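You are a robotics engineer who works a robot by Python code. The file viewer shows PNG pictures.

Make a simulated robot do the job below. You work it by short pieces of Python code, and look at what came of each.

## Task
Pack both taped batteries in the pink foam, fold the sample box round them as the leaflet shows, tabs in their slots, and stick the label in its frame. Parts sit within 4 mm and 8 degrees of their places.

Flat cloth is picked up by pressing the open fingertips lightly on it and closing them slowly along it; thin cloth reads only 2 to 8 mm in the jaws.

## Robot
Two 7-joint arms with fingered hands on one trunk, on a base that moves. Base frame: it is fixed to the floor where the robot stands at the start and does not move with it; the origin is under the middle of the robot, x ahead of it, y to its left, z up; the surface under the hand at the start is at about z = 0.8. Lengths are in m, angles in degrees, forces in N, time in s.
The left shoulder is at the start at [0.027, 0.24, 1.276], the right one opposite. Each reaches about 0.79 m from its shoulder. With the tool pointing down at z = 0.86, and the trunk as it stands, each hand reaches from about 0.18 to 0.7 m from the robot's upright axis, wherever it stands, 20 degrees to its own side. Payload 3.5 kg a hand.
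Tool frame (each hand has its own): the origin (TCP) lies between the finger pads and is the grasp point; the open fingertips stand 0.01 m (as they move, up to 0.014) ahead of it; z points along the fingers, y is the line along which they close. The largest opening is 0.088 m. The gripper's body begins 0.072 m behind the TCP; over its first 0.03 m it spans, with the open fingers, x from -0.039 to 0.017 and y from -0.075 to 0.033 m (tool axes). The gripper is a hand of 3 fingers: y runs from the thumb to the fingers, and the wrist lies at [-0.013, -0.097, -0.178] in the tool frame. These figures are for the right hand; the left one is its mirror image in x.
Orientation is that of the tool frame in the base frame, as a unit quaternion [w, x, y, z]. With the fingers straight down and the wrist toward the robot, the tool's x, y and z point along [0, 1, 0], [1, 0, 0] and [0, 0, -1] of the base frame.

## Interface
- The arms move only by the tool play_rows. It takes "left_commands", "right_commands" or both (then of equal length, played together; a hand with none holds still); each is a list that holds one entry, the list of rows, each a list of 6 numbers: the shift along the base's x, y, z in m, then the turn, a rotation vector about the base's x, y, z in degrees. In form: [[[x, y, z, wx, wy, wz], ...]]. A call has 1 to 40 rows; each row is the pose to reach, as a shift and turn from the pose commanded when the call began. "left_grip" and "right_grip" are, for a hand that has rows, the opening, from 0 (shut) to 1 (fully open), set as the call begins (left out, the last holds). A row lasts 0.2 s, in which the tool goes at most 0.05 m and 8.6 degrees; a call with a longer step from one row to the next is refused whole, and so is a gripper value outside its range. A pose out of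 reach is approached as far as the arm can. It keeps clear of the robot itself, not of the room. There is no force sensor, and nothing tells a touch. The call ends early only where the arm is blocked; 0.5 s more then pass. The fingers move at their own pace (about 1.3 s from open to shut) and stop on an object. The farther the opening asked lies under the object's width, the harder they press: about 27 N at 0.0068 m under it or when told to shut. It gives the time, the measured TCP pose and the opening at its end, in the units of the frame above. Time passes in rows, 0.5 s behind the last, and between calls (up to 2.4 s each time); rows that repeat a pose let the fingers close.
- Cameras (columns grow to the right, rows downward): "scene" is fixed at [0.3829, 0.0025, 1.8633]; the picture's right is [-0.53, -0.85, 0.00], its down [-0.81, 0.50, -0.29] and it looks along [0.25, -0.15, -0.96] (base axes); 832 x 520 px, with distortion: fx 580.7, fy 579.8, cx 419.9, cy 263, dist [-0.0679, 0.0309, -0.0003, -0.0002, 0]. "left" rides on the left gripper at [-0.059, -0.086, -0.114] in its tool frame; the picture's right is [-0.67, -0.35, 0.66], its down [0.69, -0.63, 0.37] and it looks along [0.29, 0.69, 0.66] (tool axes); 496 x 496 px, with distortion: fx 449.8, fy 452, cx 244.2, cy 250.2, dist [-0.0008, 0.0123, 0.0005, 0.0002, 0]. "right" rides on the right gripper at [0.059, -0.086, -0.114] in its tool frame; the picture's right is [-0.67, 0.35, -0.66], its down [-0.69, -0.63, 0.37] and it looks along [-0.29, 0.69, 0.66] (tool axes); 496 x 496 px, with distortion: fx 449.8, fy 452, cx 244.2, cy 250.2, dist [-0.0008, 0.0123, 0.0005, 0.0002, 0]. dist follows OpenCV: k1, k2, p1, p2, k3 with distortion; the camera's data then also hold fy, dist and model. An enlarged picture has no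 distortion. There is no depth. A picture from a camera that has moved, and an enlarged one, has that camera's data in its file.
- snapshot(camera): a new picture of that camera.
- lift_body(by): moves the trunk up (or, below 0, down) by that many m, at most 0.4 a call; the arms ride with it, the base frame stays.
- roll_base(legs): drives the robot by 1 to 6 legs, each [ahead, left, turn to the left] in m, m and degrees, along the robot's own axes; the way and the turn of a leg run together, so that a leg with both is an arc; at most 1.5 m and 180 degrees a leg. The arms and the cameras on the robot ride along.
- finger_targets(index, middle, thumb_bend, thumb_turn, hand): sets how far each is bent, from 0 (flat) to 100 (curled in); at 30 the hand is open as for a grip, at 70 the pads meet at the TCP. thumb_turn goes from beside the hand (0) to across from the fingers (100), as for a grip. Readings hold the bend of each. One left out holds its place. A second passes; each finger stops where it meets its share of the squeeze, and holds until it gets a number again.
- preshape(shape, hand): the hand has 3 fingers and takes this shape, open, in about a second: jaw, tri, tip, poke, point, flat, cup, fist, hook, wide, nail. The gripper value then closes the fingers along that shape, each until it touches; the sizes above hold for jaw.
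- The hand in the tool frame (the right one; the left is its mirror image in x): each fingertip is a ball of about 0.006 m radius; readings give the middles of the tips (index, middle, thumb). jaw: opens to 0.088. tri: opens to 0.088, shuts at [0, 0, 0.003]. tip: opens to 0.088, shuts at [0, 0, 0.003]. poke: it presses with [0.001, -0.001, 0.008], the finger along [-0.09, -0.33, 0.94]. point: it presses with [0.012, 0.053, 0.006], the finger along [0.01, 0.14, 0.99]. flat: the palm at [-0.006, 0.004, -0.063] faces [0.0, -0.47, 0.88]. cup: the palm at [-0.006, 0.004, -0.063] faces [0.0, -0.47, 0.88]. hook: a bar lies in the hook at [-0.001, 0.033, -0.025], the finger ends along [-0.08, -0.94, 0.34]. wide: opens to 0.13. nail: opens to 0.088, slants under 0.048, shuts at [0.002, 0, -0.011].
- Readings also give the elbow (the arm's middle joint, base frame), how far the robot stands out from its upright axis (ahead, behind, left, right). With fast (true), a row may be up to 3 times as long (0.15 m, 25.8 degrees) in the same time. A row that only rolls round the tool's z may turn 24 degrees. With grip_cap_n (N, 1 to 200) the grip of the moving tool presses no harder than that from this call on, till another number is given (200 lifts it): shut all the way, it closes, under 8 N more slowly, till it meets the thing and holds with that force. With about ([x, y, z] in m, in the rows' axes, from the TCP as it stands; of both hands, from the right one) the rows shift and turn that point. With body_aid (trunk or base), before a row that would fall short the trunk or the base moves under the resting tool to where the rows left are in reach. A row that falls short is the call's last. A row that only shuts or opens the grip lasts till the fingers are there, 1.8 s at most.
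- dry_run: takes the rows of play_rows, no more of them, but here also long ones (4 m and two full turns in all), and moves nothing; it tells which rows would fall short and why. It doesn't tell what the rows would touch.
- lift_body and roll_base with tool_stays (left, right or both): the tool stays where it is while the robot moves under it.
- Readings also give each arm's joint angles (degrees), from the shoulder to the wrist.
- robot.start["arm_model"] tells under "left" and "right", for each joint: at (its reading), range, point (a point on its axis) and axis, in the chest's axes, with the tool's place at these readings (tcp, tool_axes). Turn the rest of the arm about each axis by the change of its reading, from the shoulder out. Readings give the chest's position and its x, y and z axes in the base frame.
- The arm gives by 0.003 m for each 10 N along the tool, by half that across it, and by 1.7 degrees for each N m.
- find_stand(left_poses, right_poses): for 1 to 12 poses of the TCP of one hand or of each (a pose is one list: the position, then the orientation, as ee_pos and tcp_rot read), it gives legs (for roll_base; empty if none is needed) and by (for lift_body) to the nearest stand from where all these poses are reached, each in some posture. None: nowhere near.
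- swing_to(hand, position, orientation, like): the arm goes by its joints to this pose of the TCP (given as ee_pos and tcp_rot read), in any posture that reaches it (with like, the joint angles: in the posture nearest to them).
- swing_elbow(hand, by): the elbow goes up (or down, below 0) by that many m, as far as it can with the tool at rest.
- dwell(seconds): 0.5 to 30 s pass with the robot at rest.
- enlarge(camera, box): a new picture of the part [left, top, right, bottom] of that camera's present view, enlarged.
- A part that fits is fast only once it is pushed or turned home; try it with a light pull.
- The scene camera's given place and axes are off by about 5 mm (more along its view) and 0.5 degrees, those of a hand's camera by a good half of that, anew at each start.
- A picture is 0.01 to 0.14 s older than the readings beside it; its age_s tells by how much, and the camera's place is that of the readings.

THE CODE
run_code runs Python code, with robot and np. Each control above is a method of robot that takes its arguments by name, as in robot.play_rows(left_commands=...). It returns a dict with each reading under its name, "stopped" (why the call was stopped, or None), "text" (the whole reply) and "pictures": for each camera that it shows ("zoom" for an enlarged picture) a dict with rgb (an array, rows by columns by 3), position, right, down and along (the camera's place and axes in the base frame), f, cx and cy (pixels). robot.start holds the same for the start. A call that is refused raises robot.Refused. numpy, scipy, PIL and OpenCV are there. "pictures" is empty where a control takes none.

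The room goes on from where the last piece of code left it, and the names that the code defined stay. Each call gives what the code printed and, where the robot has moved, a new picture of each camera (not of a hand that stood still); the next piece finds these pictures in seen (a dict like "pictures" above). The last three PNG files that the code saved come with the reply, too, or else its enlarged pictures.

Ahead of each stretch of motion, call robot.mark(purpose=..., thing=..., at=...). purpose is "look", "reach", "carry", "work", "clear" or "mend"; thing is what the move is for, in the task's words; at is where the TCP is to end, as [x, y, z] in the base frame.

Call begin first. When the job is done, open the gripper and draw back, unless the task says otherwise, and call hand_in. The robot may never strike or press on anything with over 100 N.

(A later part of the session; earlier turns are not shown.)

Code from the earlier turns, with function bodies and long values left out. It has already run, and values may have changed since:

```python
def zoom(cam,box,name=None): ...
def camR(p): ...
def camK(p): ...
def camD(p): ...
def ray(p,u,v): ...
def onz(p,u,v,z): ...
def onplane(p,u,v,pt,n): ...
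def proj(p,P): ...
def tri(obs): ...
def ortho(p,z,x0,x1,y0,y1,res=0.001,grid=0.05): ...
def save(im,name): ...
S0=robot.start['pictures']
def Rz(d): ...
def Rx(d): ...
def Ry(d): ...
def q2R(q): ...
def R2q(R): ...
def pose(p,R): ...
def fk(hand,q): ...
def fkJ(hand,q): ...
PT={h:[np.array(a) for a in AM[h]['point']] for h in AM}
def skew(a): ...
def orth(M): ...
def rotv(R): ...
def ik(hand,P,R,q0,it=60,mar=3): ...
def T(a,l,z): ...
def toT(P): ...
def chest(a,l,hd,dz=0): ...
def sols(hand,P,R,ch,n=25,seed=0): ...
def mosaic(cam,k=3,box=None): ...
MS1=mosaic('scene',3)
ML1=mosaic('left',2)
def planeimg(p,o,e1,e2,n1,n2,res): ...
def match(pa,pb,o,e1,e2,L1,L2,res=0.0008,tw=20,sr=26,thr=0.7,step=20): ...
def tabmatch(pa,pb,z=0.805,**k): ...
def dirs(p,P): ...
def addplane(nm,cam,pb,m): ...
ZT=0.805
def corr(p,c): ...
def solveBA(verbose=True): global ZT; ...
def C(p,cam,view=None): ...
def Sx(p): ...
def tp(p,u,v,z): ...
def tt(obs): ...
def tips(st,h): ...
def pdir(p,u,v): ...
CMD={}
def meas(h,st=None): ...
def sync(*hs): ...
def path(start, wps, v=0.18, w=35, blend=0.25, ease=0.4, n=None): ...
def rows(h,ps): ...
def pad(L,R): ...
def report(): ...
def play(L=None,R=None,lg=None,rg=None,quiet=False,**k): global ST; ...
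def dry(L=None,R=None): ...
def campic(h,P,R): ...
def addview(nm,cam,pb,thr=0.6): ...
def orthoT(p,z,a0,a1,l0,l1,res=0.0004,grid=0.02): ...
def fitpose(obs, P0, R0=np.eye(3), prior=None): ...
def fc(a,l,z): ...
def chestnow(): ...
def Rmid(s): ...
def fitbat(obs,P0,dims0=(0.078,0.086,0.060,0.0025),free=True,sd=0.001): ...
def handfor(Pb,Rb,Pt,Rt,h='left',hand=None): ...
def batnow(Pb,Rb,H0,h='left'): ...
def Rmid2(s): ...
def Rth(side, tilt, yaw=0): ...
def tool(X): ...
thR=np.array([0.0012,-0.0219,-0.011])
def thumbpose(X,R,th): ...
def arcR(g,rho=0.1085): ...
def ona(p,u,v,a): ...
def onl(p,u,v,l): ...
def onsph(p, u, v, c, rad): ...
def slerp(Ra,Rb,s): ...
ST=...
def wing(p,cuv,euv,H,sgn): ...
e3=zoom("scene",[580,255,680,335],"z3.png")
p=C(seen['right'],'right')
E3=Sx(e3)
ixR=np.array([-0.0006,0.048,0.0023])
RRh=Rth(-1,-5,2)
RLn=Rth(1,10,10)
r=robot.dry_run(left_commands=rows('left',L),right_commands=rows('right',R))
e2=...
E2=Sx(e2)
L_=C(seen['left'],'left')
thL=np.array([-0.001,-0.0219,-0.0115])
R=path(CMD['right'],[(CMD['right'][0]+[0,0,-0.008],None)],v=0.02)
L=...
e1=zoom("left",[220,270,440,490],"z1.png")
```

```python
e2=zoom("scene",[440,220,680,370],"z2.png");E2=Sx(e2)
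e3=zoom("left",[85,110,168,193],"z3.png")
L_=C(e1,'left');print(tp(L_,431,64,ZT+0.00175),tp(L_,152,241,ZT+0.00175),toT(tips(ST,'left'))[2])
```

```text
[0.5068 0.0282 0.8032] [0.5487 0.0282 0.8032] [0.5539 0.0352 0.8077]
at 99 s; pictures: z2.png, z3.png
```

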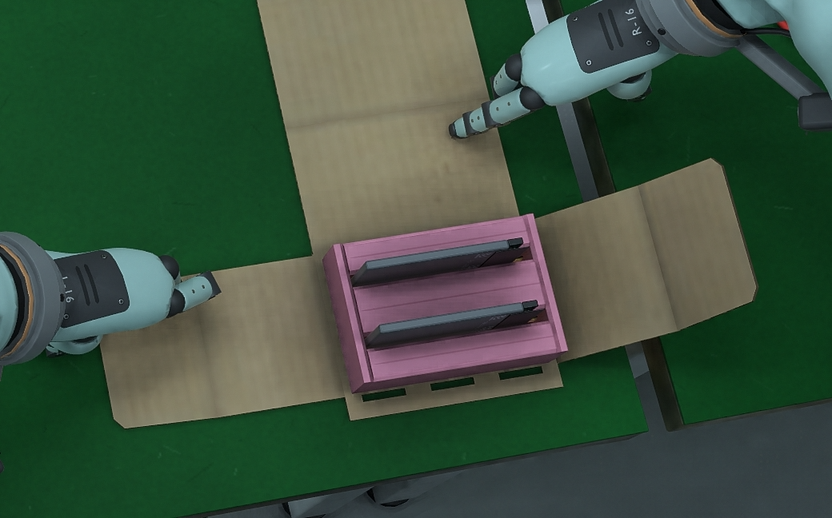

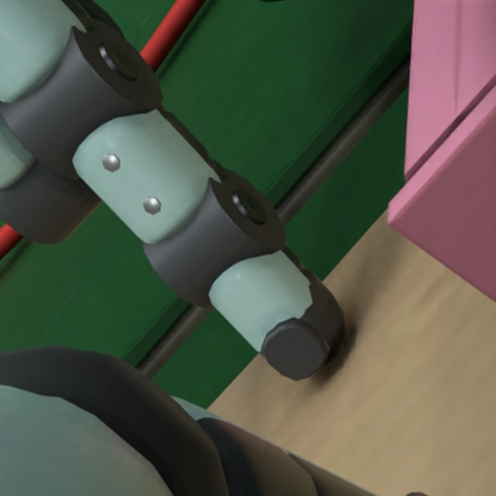

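```python
c=CMD['right'];R=[(c[0]+T(0,0.0005,-0.002),c[1]),(c[0]+T(0,0.001,-0.004),c[1])]
c=CMD['left'];L=[c,c,c]+path(c,[(c[0]+T(0.0005,-0.0035,-0.0008),None)],v=0.01)
robot.mark(purpose="work",thing="sample box left side",at=L[-1][0].tolist())
play(L,R);print(toT(meas('left')[0]+meas('left')[1]@thL),toT(tips(ST,'left'))[2],toT(tips(ST,'right'))[0])
e1=zoom("left",[220,270,440,490],"z1.png");e2=zoom("scene",[440,220,680,370],"z2.png")
```

```text
["left joints allow a turn about the tool's z of: [260.0, -140.0]", "right joints allow a turn about the tool's z of: [120.0, -40.0]"]
left T [0.5581 0.0086 0.7983] err mm [-2.   3.7  0.8] deg [ 0.6  0.2 -0.4] w 0.0323 bend [66.0, 93.0, 44.0, 100.0] q [48.2, 62.3, -93.0, 115.4, 12.2, -18.2, 54.4] elb [0.54 0.36 1.13]
right T [ 0.6397 -0.2384  0.8121] err mm [0.7 2.  3.2] deg [0.1 0.  0.1] w 0.0879 bend [30.0, 93.0, 30.0, 97.0] q [45.1, 17.3, -32.5, 60.9, 98.8, -99.8, -51.1] elb [ 0.37 -0.37  1.03]
[0.5532 0.0316 0.8061] [0.5528 0.0336 0.8059] [ 0.638 -0.19   0.806]
at 100 s; pictures: scene, z1.png, z2.png
```

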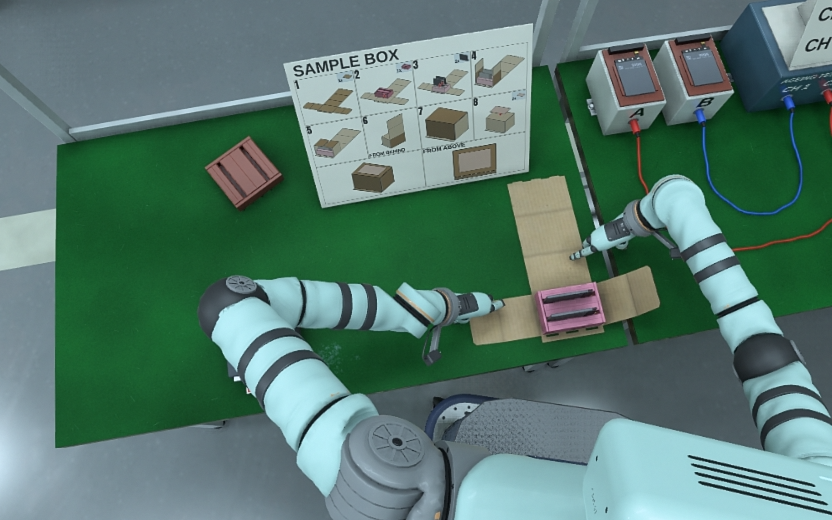

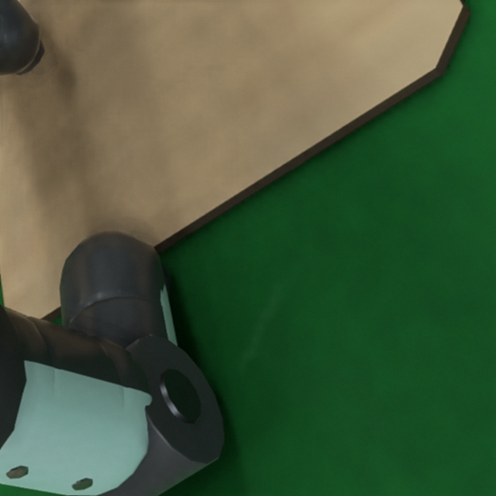

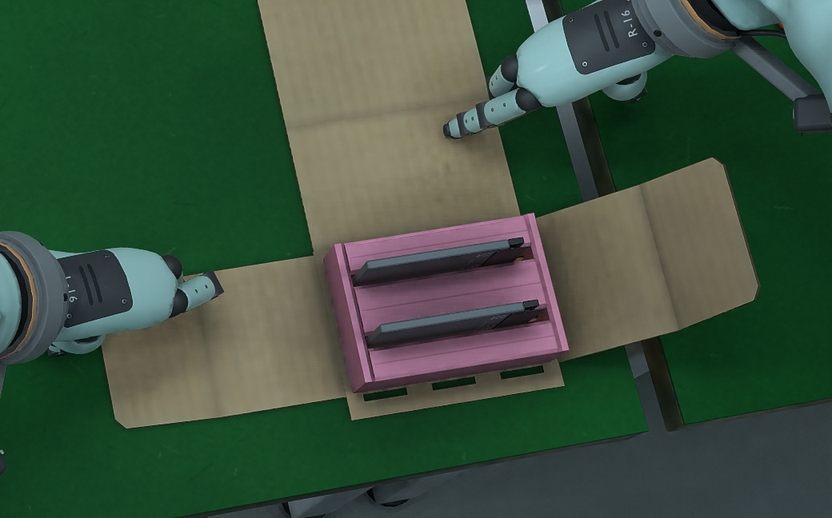

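```python
cr=np.array([-0.028,0.8024]);wps=[]
for b,rad in ((4,0.0505),(10,0.0508),(20,0.0515),(30,0.052),(40,0.0525),(50,0.053)):
    e=cr+rad*np.array([np.cos(np.radians(b)),np.sin(np.radians(b))])+[0.005,0.003]
    wps.append(thumbpose(T(0.555,e[0],e[1]),Rth(1,10+(4 if 5<b<35 else 1),10),thL)+(0.015 if b<15 else 0.035,))
L=path(CMD['left'],wps,v=0.03,w=15,blend=0.08)
robot.mark(purpose="work",thing="sample box left side",at=L[-1][0].tolist())
play(L);print(toT(tips(ST,'left'))[2])
e2=zoom("scene",[440,220,680,370],"z2.png")
```

```text
["left joints allow a turn about the tool's z of: [190.0, -130.0]"]
left T [ 0.5593 -0.0118  0.839 ] err mm [-0.8  0.3  0.1] deg [ 0.2 -0.  -0.2] w 0.0314 bend [66.0, 93.0, 47.0, 100.0] q [52.2, 63.8, -92.2, 121.5, 16.8, -22.6, 55.9] elb [0.56 0.36 1.15]
right T [ 0.6397 -0.239   0.8117] err mm [0.6 1.4 2.8] deg [0.6 0.  0. ] w 0.0822 bend [30.0, 93.0, 30.0, 97.0] q [44.9, 17.4, -32.5, 61.2, 98.9, -99.8, -51.0] elb [ 0.37 -0.37  1.03]
[0.5543 0.0116 0.8455]
at 103 s; pictures: scene, right, left, z2.png
```

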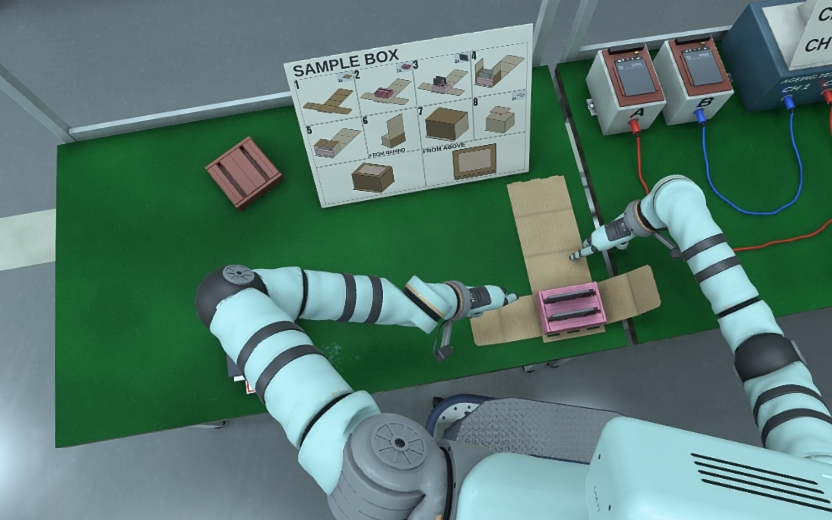

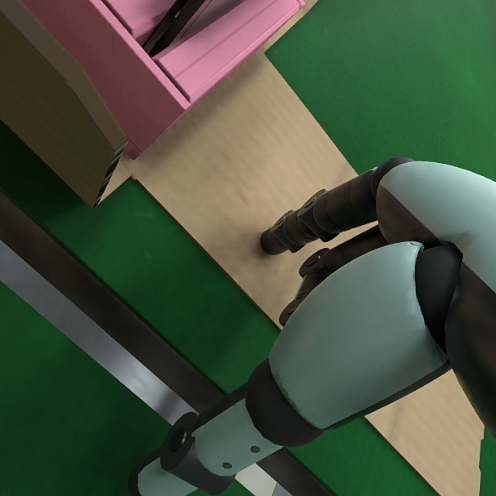

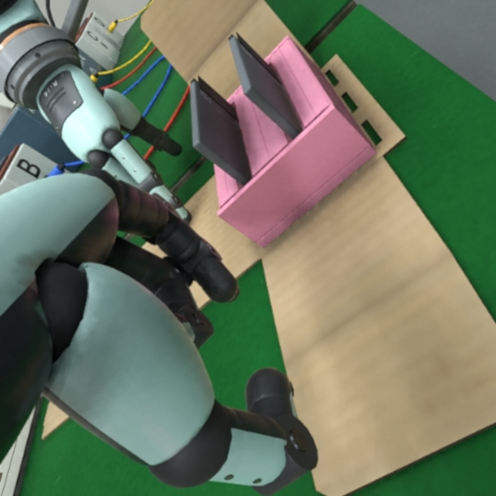

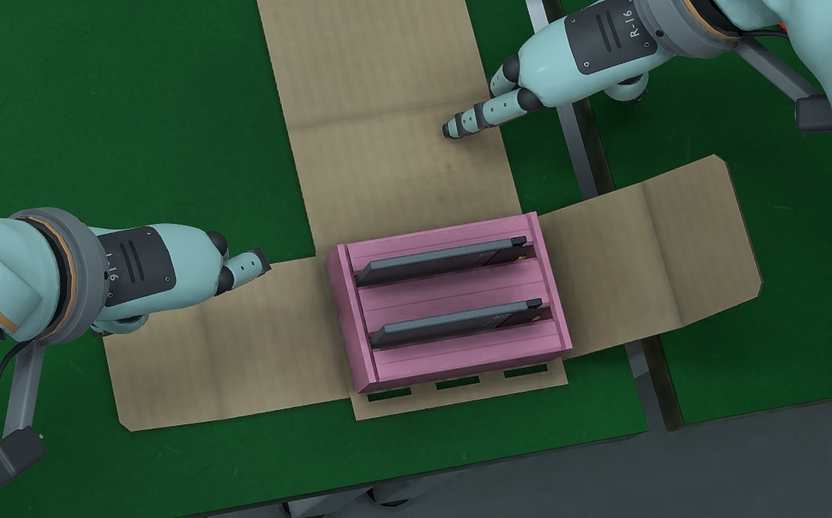

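```python
e4=zoom("scene",[455,285,545,360],"z3.png");E4=Sx(e4);E2=Sx(e2)
e1=zoom("left",[296,296,496,496],"z1.png");L_=C(e1,'left')
print([tp(E2,*uv,ZT+0.00175) for uv in [(357,420),(568,384),(351,397),(315,256),(222,419),(121,423),(132,431)]])
```

```text
[array([ 0.4858, -0.1017,  0.8032]), array([ 0.487 , -0.2187,  0.8032]), array([ 0.4985, -0.1012,  0.8032]), array([ 0.5784, -0.0986,  0.8032]), array([ 0.4978, -0.03  ,  0.8032]), array([0.5042, 0.0242, 0.8032]), array([0.499 , 0.0191, 0.8032])]
at 103 s; pictures: z3.png, z1.png
```

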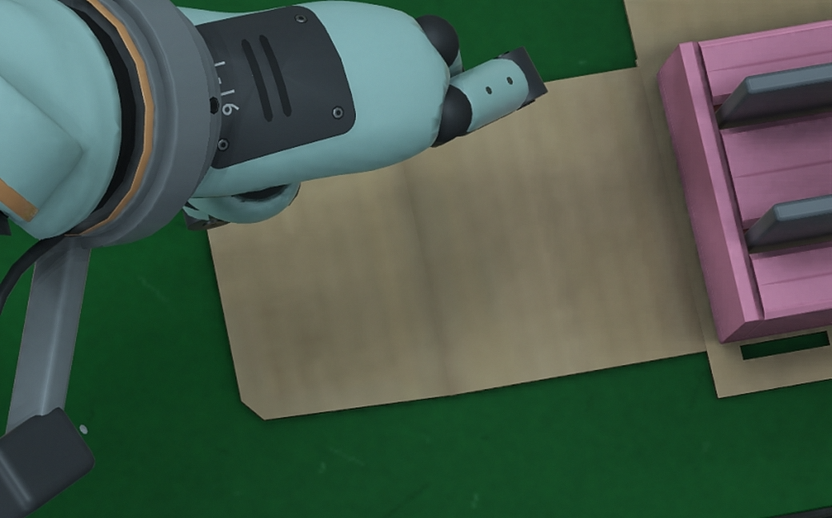

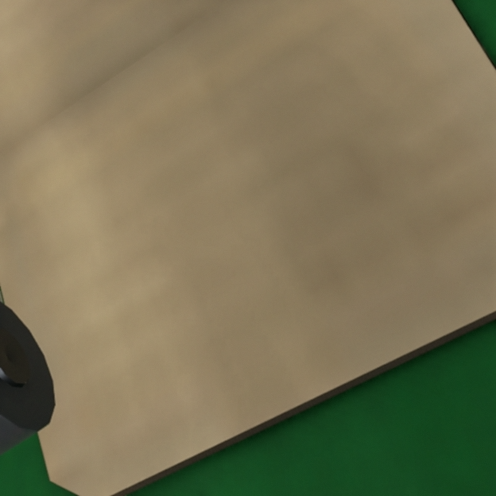

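```python
bt=[tp(E2,*uv,0.8675) for uv in [(368,263),(512,241)]];print(bt)
aB=float(np.interp(-0.15,[bt[1][1],bt[0][1]],[bt[1][0],bt[0][0]]))
Pm,Rm_=meas('right');CMD['right']=(CMD['right'][0],CMD['right'][1]);sync('left')
RLn=Rth(1,10,1)
X0=CMD['right'][0]+CMD['right'][1]@ixR
R=path(CMD['right'],[thumbpose(X0+[0,0,0.03],RRh,ixR)+(0.08,),thumbpose(T(0.615,-0.16,0.895),RRh,ixR),thumbpose(T(aB,-0.15,0.895),RRh,ixR),thumbpose(T(aB,-0.15,0.879),RRh,ixR)+(0.04,)],v=0.12,blend=0.12)
L=path(CMD['left'],[thumbpose(T(0.552,0.035,0.828),RLn,thL),thumbpose(T(0.552,0.0355,0.812),RLn,thL)+(0.04,)],v=0.06,blend=0.15)
robot.mark(purpose="mend",thing="sample box left side",at=L[-1][0].tolist())
play(L,R);print(toT(tips(ST,'right')))
e2=zoom("scene",[500,250,640,350],"z2.png");e1=zoom("left",[110,0,310,200],"z1.png")
```

```text
[array([ 0.5567, -0.1102,  0.8675]), array([ 0.5564, -0.1866,  0.8675])]
["left joints allow a turn about the tool's z of: [250.0, -140.0]", "right joints allow a turn about the tool's z of: [130.0, -210.0]"]
left T [0.5541 0.0133 0.805 ] err mm [0.7 1.4 0.5] deg [ 0.  -0.4 -0.3] w 0.0314 bend [66.0, 93.0, 47.0, 100.0] q [55.2, 63.2, -100.4, 114.3, 13.4, -8.7, 46.1] elb [0.56 0.36 1.15]
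right T [ 0.5574 -0.1982  0.8852] err mm [-0.2 -0.6 -0.3] deg [ 0.1  0.4 -0. ] w 0.0828 bend [31.0, 93.0, 30.0, 97.0] q [37.7, 27.4, -37.3, 97.9, 105.0, -106.7, -22.2] elb [ 0.33 -0.41  1.02]
[[ 0.555  -0.1496  0.8785]
 [ 0.565  -0.1971  0.9254]
 [ 0.5586 -0.2478  0.8881]]
at 105 s; pictures: scene, right, left, z2.png, z1.png
```

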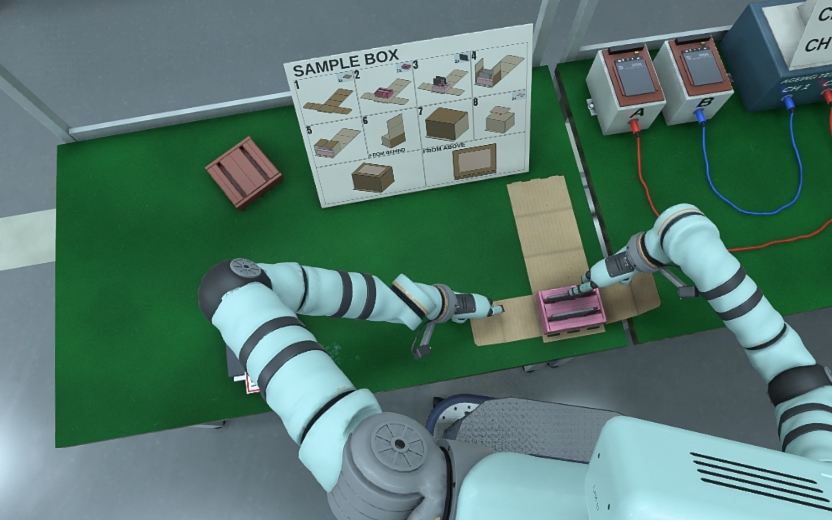

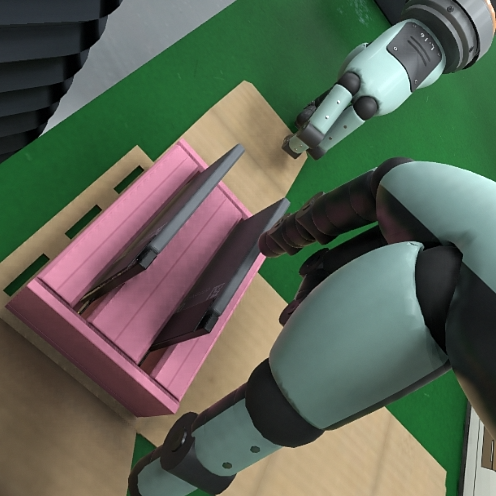

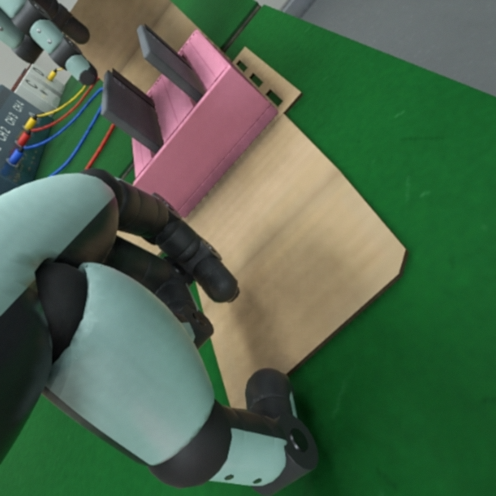

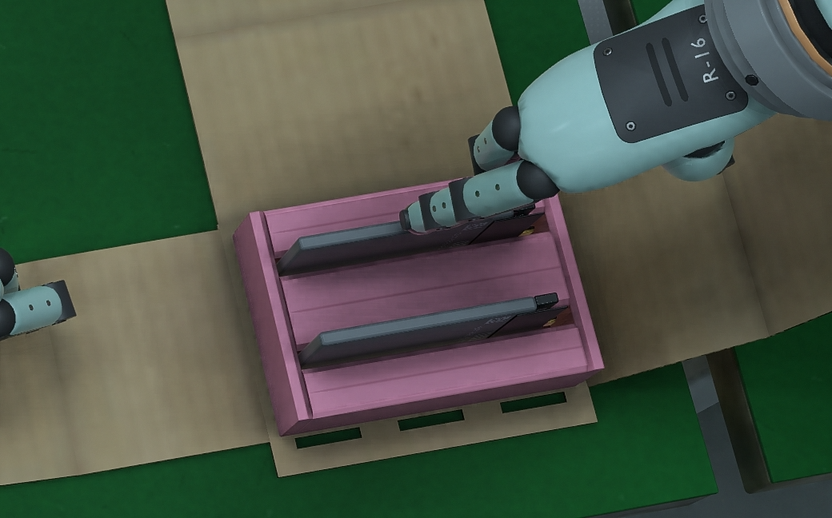

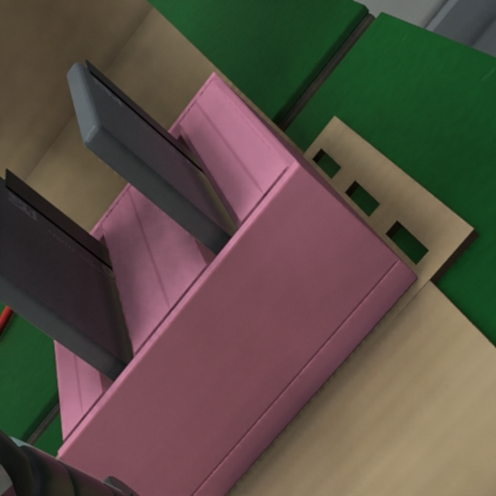

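```python
E2=Sx(e2);L_=C(seen['left'],'left')
ft=tp(E2,412,218,0.8785);b0=tp(E2,380,231,0.8675);print(ft,b0,'edge',tp(L_,290,370,ZT+0.00175),tp(L_,400,273,ZT+0.00175))
da=np.clip(b0[0]-ft[0],-0.002,0.002)
R=path(CMD['right'],[(CMD['right'][0]+T(da,0,-0.0105),None)],v=0.02)
sync('left')
L=path(CMD['left'],[thumbpose(T(0.553,0.0345,0.8055),RLn,thL)+(0.01,),thumbpose(T(0.553,0.025,0.8050),RLn,thL)+(0.012,)],blend=0.1)
robot.mark(purpose="mend",thing="sample box left side",at=L[-1][0].tolist())
play(L,R);print(toT(meas('left')[0]+meas('left')[1]@thL),toT(tips(ST,'left'))[2],toT(tips(ST,'right'))[0])
e1=zoom("left",[220,270,440,490],"z1.png");e2=zoom("scene",[500,250,640,350],"z2.png")
```

```text
[ 0.5557 -0.1481  0.8785] [ 0.5552 -0.1394  0.8675] edge [0.5478 0.0266 0.8032] [0.5037 0.0263 0.8032]
["left joints allow a turn about the tool's z of: [250.0, -140.0]", "right joints allow a turn about the tool's z of: [130.0, -210.0]"]
left T [0.5535 0.0061 0.8007] err mm [-0.9  4.6  3.2] deg [0.4 0.2 0.2] w 0.0333 bend [66.0, 93.0, 42.0, 100.0] q [55.7, 61.0, -100.6, 112.9, 14.7, -9.9, 46.9] elb [0.56 0.34 1.15]
right T [ 0.5565 -0.1962  0.8767] err mm [-0.6  1.5  1.7] deg [0.7 0.3 0.2] w 0.0797 bend [32.0, 93.0, 30.0, 97.0] q [36.9, 26.8, -37.2, 96.7, 104.1, -105.8, -24.2] elb [ 0.32 -0.41  1.01]
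[0.552  0.0296 0.8084] [0.552  0.0328 0.8077] [ 0.5541 -0.1472  0.8727]
at 109 s; pictures: scene, right, left, z1.png, z2.png
```

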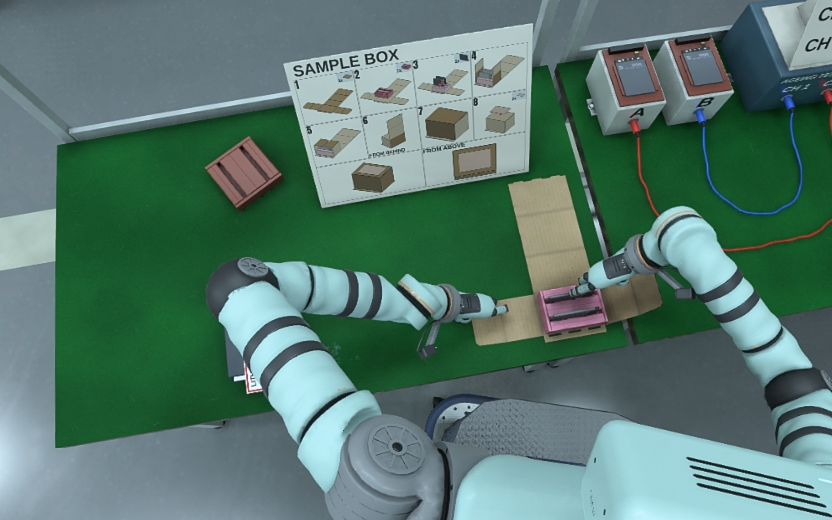

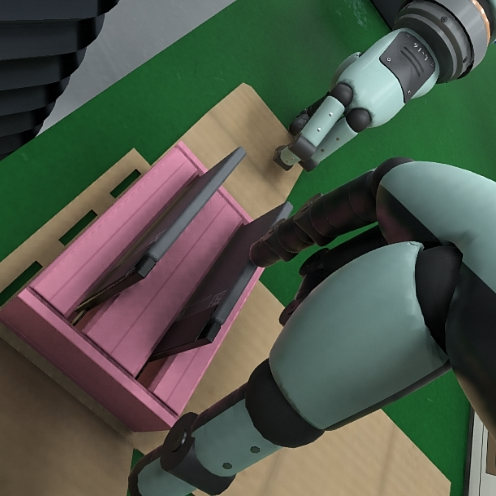

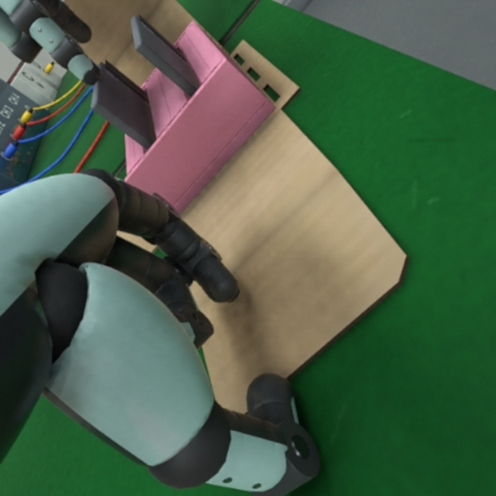

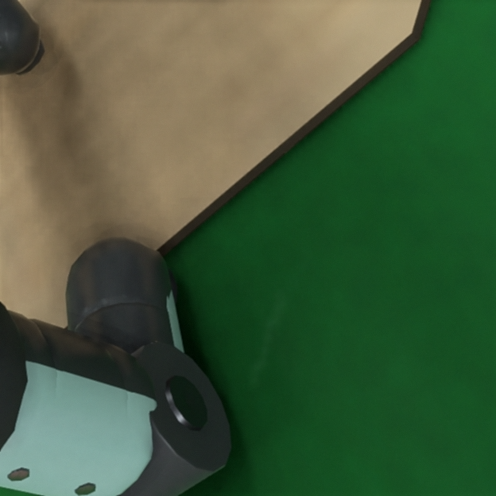

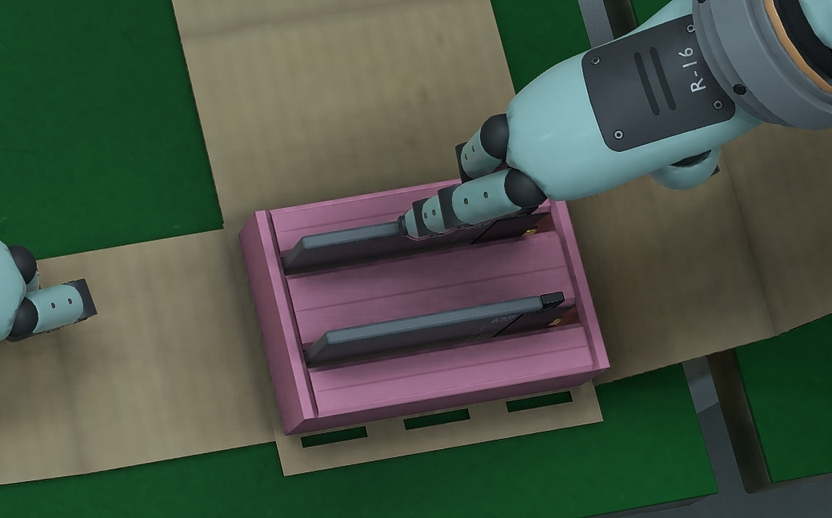

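```python
e5=zoom("right",[250,110,333,193],"z3.png");e6=zoom("left",[235,350,318,433],"z1.png")
L_=C(e1,'left');print('edge',tp(L_,162,248,ZT+0.00175),tp(L_,412,36,ZT+0.00175))
o,d=ray(L_,117,289);X=tips(ST,'left')[2];print('ball',toT(o+d*((X-o)@d)))
print(ST['left_fingertips'],ST['right_fingertips'])
```

```text
edge [0.5451 0.0275 0.8032] [0.5042 0.0271 0.8032]
ball [0.5506 0.0316 0.8078]
[[-0.0008, 0.0215, -0.0113], [0.0068, -0.0034, -0.0394], [-0.001, -0.0252, -0.0114]] [[0.0005, 0.0492, 0.0004], [-0.0074, -0.0026, -0.0402], [0.0005, -0.0497, 0.0013]]
at 111 s; pictures: z3.png, z1.png
```

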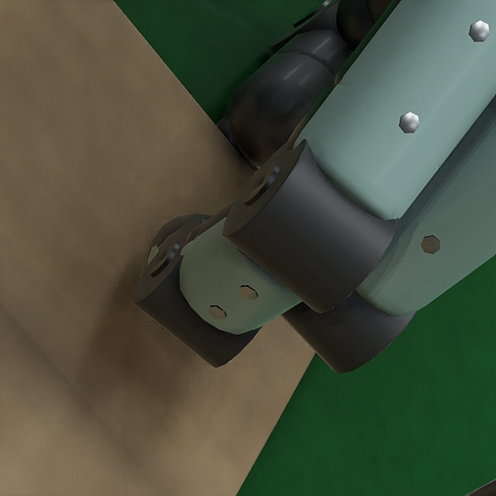

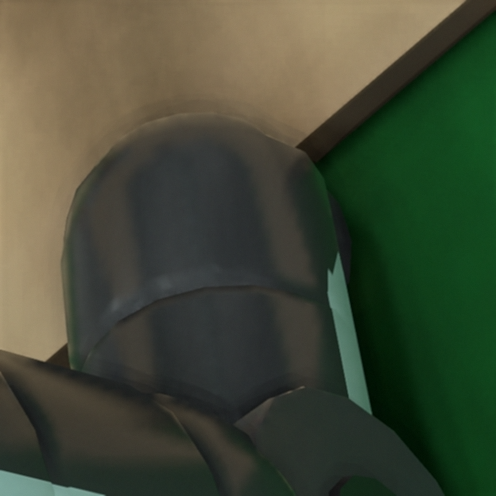

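```python
P0,R0=CMD['left'];X0=P0+R0@thL
L=path(CMD['left'],[thumbpose(X0+T(0,0.0003,0.004),Rth(1,11,1),thL),thumbpose(X0+T(0,-0.0005,0.012),Rth(1,15,1),thL)],v=0.012,w=10,blend=0.1)
robot.mark(purpose="work",thing="sample box left side",at=L[-1][0].tolist())
play(L);print(toT(meas('left')[0]+meas('left')[1]@thL),toT(tips(ST,'left'))[2],toT(tips(ST,'right'))[0])
e1=zoom("left",[220,270,440,490],"z1.png");e5=zoom("right",[220,70,333,193],"z3.png")
```

```text
["left joints allow a turn about the tool's z of: [240.0, -140.0]"]
left T [0.5543 0.0018 0.8109] err mm [-0.1  1.4 -0.7] deg [0.2 0.4 0.2] w 0.0311 bend [66.0, 93.0, 49.0, 100.0] q [50.5, 63.0, -95.0, 113.1, 11.1, -4.6, 44.9] elb [0.55 0.36 1.14]
right T [ 0.5569 -0.1936  0.8793] err mm [-0.2  4.   4.3] deg [ 1.1  0.4 -0. ] w 0.0798 bend [39.0, 93.0, 33.0, 97.0] q [37.0, 26.8, -37.0, 96.8, 104.5, -105.7, -24.1] elb [ 0.32 -0.41  1.02]
[0.5529 0.0258 0.8164] [0.5532 0.0249 0.8175] [ 0.5541 -0.1539  0.8724]
at 114 s; pictures: scene, right, left, z1.png, z3.png
```

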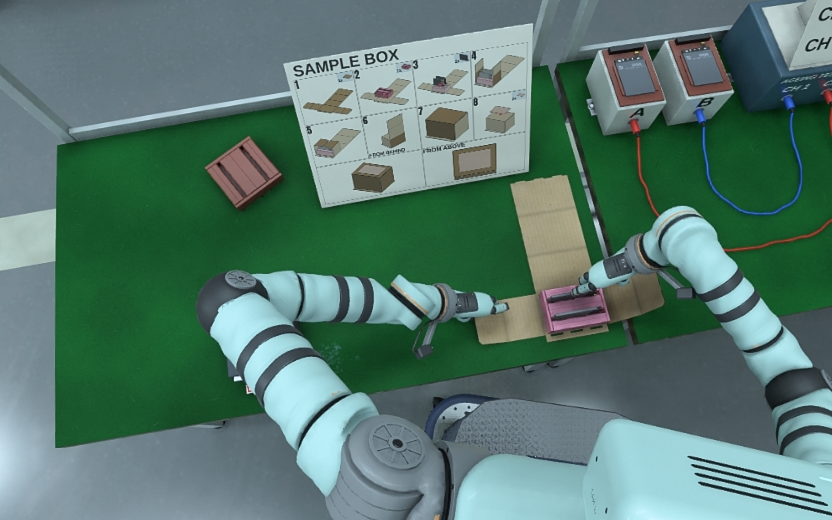

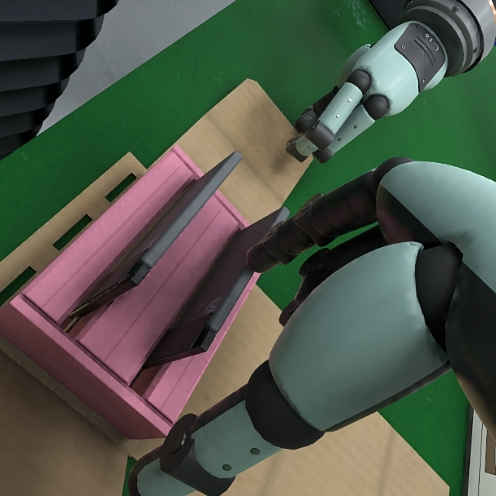

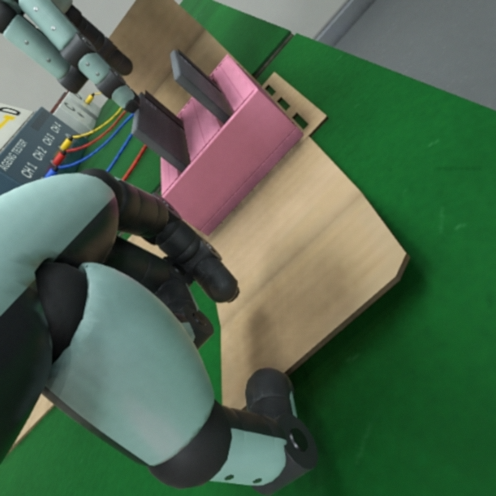

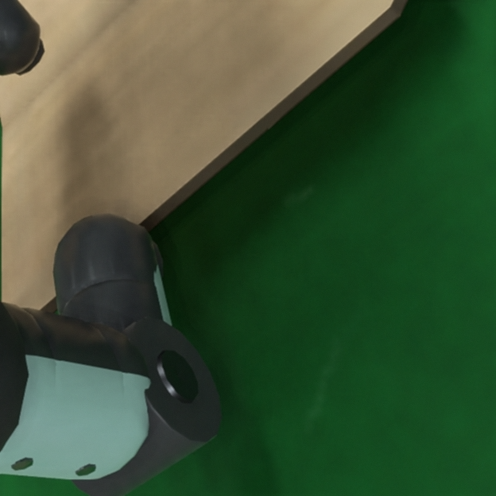

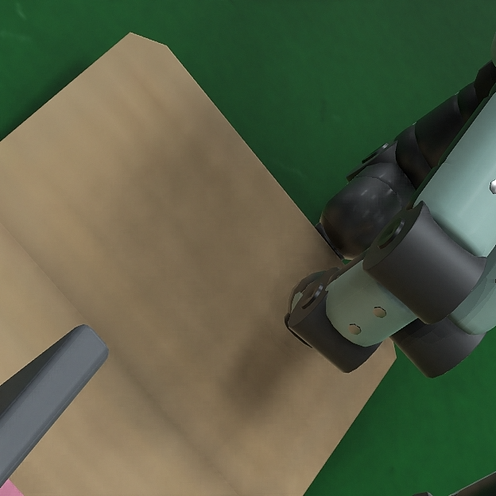

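```python
e2=zoom("scene",[460,250,660,375],"z2.png");E2=Sx(e2)
L_=C(seen['left'],'left');B_=C(e5,'right')
print('corner',tt([(L_,400,276),(B_,168,45)]),tt([(L_,406,254),(B_,131,32)]))
```

```text
corner (array([0.5064, 0.0186, 0.8113]), np.float64(1.3)) (array([0.5009, 0.0132, 0.8107]), np.float64(0.74))
at 116 s; pictures: z2.png
```

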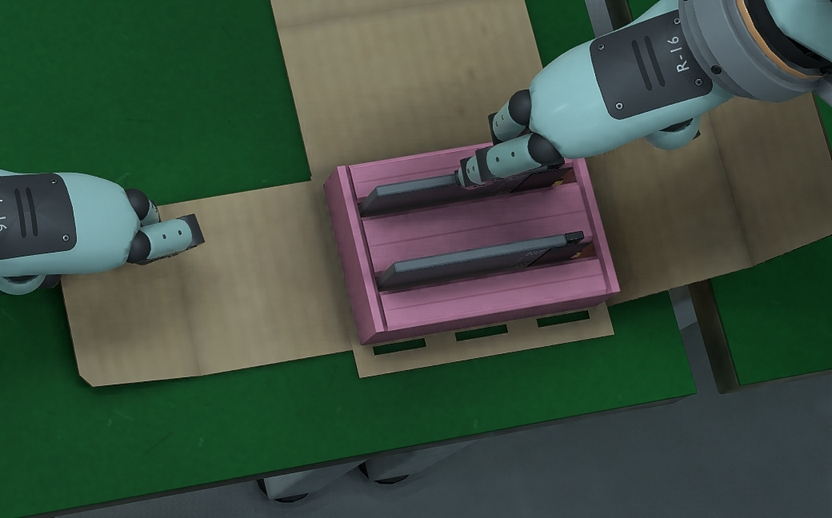

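```python
c_=tp(E2,200,376,ZT+0.00175);print(c_,[tp(E2,*uv,ZT+0.00175) for uv in [(360,377),(613,334),(311,180)]])
cr=np.array([c_[1]+0.0008,0.8024]);P0,R0=CMD['left'];X0=toT(P0+R0@thL)
b0=8.5;r0=np.linalg.norm(X0[1:]-[0.0065,0.0065]-cr);print(X0,r0)
wps=[]
for b,dr in ((13,0.0006),(20,0.0012),(30,0.0018),(42,0.002),(55,0.002)):
    e=cr+(r0-dr)*np.array([np.cos(np.radians(b)),np.sin(np.radians(b))])+[0.0065,0.0065-0.002*min(1,(b-b0)/30)]
    wps.append(thumbpose(T(X0[0],e[0],e[1]),Rth(1,15,1),thL))
L=path(CMD['left'],wps,v=0.025,w=15,blend=0.08)
robot.mark(purpose="work",thing="sample box left side",at=L[-1][0].tolist())
play(L);print(toT(tips(ST,'left'))[2])
e2=zoom("scene",[460,250,660,375],"z2.png");e5=zoom("right",[190,50,350,210],"z3.png")
```

```text
[ 0.4979 -0.0371  0.8032] [array([ 0.4862, -0.1079,  0.8032]), array([ 0.4873, -0.2247,  0.8032]), array([ 0.5787, -0.1057,  0.8032])]
[0.553  0.0245 0.817 ] 0.05493552206438742
["left joints allow a turn about the tool's z of: [180.0, -140.0]"]
left T [ 0.5555 -0.022   0.8468] err mm [1.1 1.6 2. ] deg [0.3 0.3 0.2] w 0.0318 bend [66.0, 93.0, 47.0, 100.0] q [57.3, 63.0, -96.8, 118.2, 16.1, -10.1, 48.0] elb [0.57 0.35 1.16]
right T [ 0.557  -0.1939  0.8795] err mm [-0.1  3.7  4.5] deg [ 1.1  0.3 -0. ] w 0.0763 bend [38.0, 93.0, 34.0, 97.0] q [37.0, 26.8, -37.0, 96.9, 104.6, -105.7, -24.1] elb [ 0.32 -0.41  1.02]
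[0.554  0.0028 0.8528]
at 120 s; pictures: scene, left, z2.png, z3.png
```

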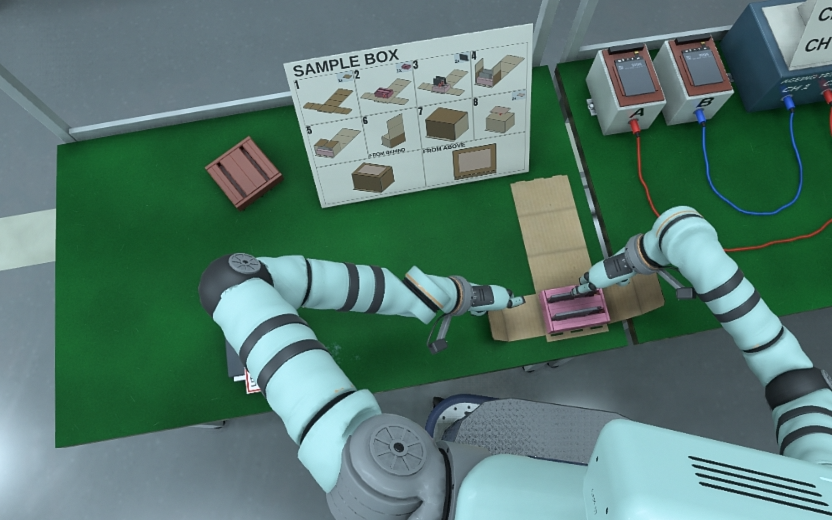

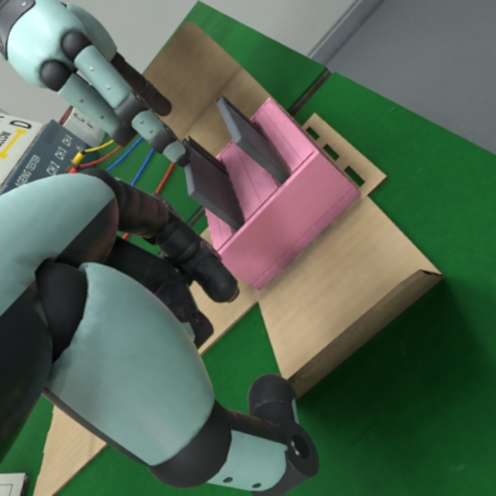

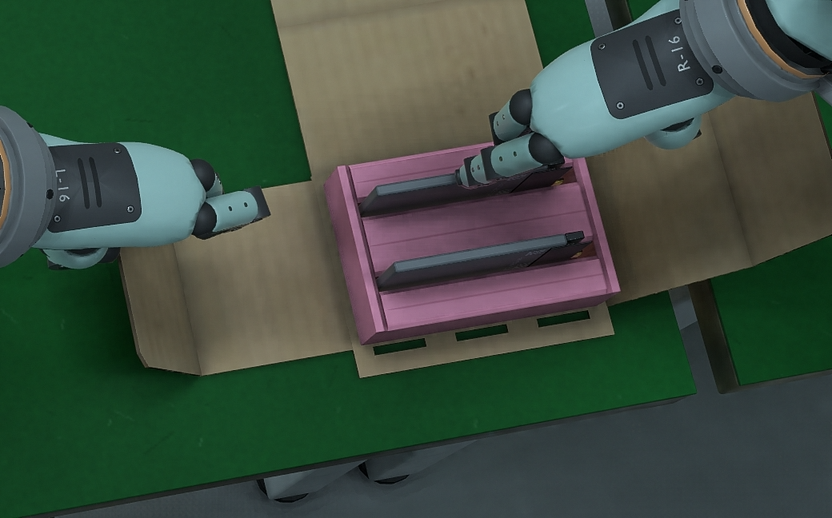

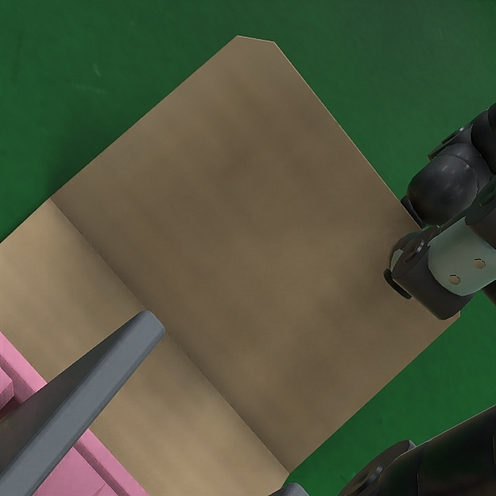

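```python
ch=chestnow()
for h in ('left','right'): print(h,'shoulder',toT(ch[1]@PT[h][1]+ch[0]))
for a_ in (0.68,0.70):
  for yaw in (-8,-15,-25):
    P,R=thumbpose(T(a_,-0.226,0.806),Rth(-1,10,yaw),thR)
    s=sols('right',P,R,ch,6);print(a_,yaw,np.round(s[0][1]) if s else None, toT(campic('right',P,R)['position']))
P,R=thumbpose(T(0.69,-0.098,0.806),Rth(1,10,0),thL)
s=sols('left',P,R,ch,8);print([np.round(x[1]) for x in s[:3]])
e7=zoom("scene",[470,140,610,270],"z1.png");E7=Sx(e7)
print('leaflet',tt([(Sx(MS1),*proj(Sx(MS1),onz(Sx(S0['scene']),529,171,0.805))[0]),(C(ML1,'left','L1'),712,374)]))
```

```text
left shoulder [0.3114 0.2008 1.2277]
right shoulder [ 0.1679 -0.2571  1.2285]
0.68 -8 [ 61.  18. -69.  35. -76.  71.  64.] [ 0.6115 -0.298   0.8966]
0.68 -15 [ 60.  22. -70.  43. -74.  61.  76.] [ 0.6032 -0.2892  0.8966]
0.68 -25 [ 58.  26. -73.  53. -72.  47.  92.] [ 0.5934 -0.2749  0.8966]
0.7 -8 None [ 0.6315 -0.298   0.8966]
0.7 -15 [ 63.  14. -69.  27. -72.  67.  66.] [ 0.6232 -0.2892  0.8966]
0.7 -25 [ 60.  21. -71.  42. -70.  52.  85.] [ 0.6134 -0.2749  0.8966]
[array([ 58.,  36., -81.,  71., -75.,  28., 119.]), array([ 35.,  20., -33.,  70.,  87., -64., -37.]), array([ 29.,  -4.,   4.,  70.,  66., -90., -44.])]
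leaflet (array([ 0.8295, -0.1462,  0.8046]), np.float64(0.73))
at 122 s; pictures: z1.png
```

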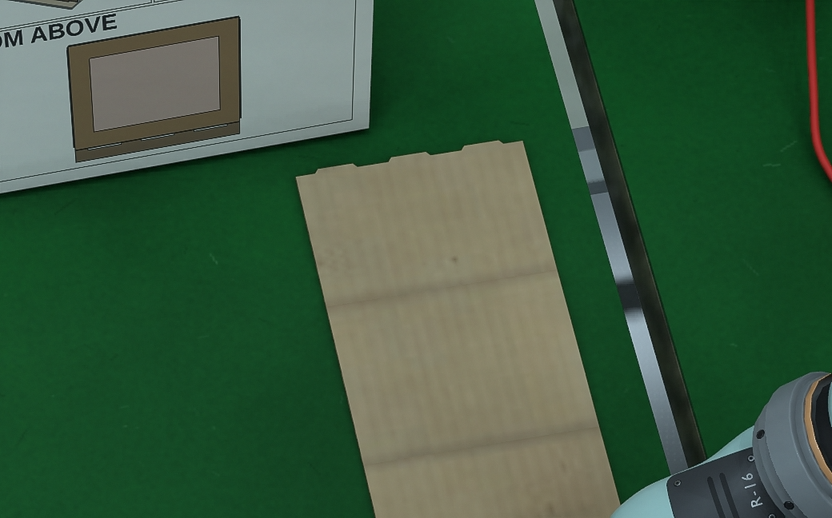

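```python
eL=[tp(E7,*uv,ZT+0.00175) for uv in [(364,466),(327,307),(296,177)]];eR=[tp(E7,*uv,ZT+0.00175) for uv in [(598,428),(557,271),(523,141)]];print(eL,eR)
aS=0.688
lL=float(np.interp(aS,[eL[0][0],eL[1][0]],[eL[0][1],eL[1][1]]));lR=float(np.interp(aS,[eR[0][0],eR[1][0]],[eR[0][1],eR[1][1]]));print(lL,lR)
sync('left');Pm,Rm_=meas('right')
RLs=Rth(1,10,0);RRs=Rth(-1,10,-11)
X0=CMD['left'][0]+CMD['left'][1]@thL
L=path(CMD['left'],[thumbpose(X0+T(0,0.008,0.014),CMD['left'][1],thL)+(0.05,),thumbpose(T(0.63,0.0,0.875),RLs,thL),thumbpose(T(aS,lL+0.03,0.84),RLs,thL)],v=0.1,blend=0.15)
R=path(CMD['right'],[(Pm+[0,0,0.022],Rm_,0.06),(T(0.63,-0.205,0.90),slerp(Rm_,RRs,0.5)),thumbpose(T(aS,lR-0.022,0.855),RRs,thR),thumbpose(T(aS,lR-0.022,0.838),RRs,thR)],v=0.1,blend=0.12)
L,R=pad(L,R)
r=robot.dry_run(left_commands=rows('left',L),right_commands=rows('right',R));print(r['text'])
robot.mark(purpose="reach",thing="sample box back",at=T(aS,lL+0.01,0.807).tolist())
if 'every row' in r['text']:
    play(L[:2],R[:2],quiet=True)
    play(L[2:],R[2:],rg=0.36)
    ST=robot.finger_targets(index=88,hand='left');ST=robot.finger_targets(index=88,hand='right');report()
    print(ST['left_fingertips'],ST['right_fingertips'])
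    e2=zoom("scene",[440,170,700,360],"z2.png")
```

```text
[array([ 0.6528, -0.1059,  0.8032]), array([ 0.7368, -0.1051,  0.8032]), array([ 0.8083, -0.1041,  0.8032])] [array([ 0.6538, -0.2226,  0.8032]), array([ 0.7375, -0.2222,  0.8032]), array([ 0.8095, -0.2218,  0.8032])]
-0.1055765798165188 -0.22246208387249336
every row is in reach
left fingertips at the last pose, as now bent (base frame): [[0.589, -0.373, 0.845], [0.607, -0.35, 0.868], [0.605, -0.334, 0.838]]
right fingertips at the last pose, as now bent (base frame): [[0.577, -0.437, 0.834], [0.556, -0.482, 0.87], [0.528, -0.511, 0.821]]
["left joints allow a turn about the tool's z of: [180.0, -140.0]", "right joints allow a turn about the tool's z of: [130.0, -210.0]"]
["left joints allow a turn about the tool's z of: [270.0, -160.0]", "right joints allow a turn about the tool's z of: [120.0, -10.0]"]
left T [ 0.6871 -0.1012  0.8313] err mm [-1.9 -2.  -1.2] deg [-0.2  0.1  0.1] w 0.0315 bend [66.0, 93.0, 46.0, 100.0] q [82.2, 39.9, -118.0, 82.5, 24.2, 12.6, 52.6] elb [0.62 0.21 1.2 ]
right T [ 0.6944 -0.2213  0.832 ] err mm [0.7 0.3 1. ] deg [0.2 0.3 0. ] w 0.0316 bend [65.0, 93.0, 46.0, 100.0] q [50.5, 12.2, -23.2, 44.4, 104.0, -91.1, -57.9] elb [ 0.4  -0.34  1.04]
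left T [ 0.6873 -0.1012  0.8311] err mm [-1.7 -2.  -1.4] deg [-0.2  0.1  0.1] w 0.0043 bend [88.0, 93.0, 45.0, 100.0] q [82.1, 39.9, -117.9, 82.5, 24.2, 12.6, 52.5] elb [0.62 0.21 1.2 ]
right T [ 0.6942 -0.2199  0.8311] err mm [0.5 1.8 0.1] deg [0.  0.4 0. ] w 0.0033 bend [86.0, 93.0, 46.0, 100.0] q [50.4, 12.2, -23.3, 44.6, 103.8, -91.0, -57.8] elb [ 0.4  -0.34  1.04]
[[-0.0043, -0.0139, -0.0278], [0.0068, -0.0034, -0.0394], [-0.0007, -0.0225, -0.0103]] [[0.0025, -0.0109, -0.0263], [-0.0081, -0.0031, -0.0404], [0.0005, -0.0225, -0.0122]]
at 131 s; pictures: scene, right, left, z2.png
```

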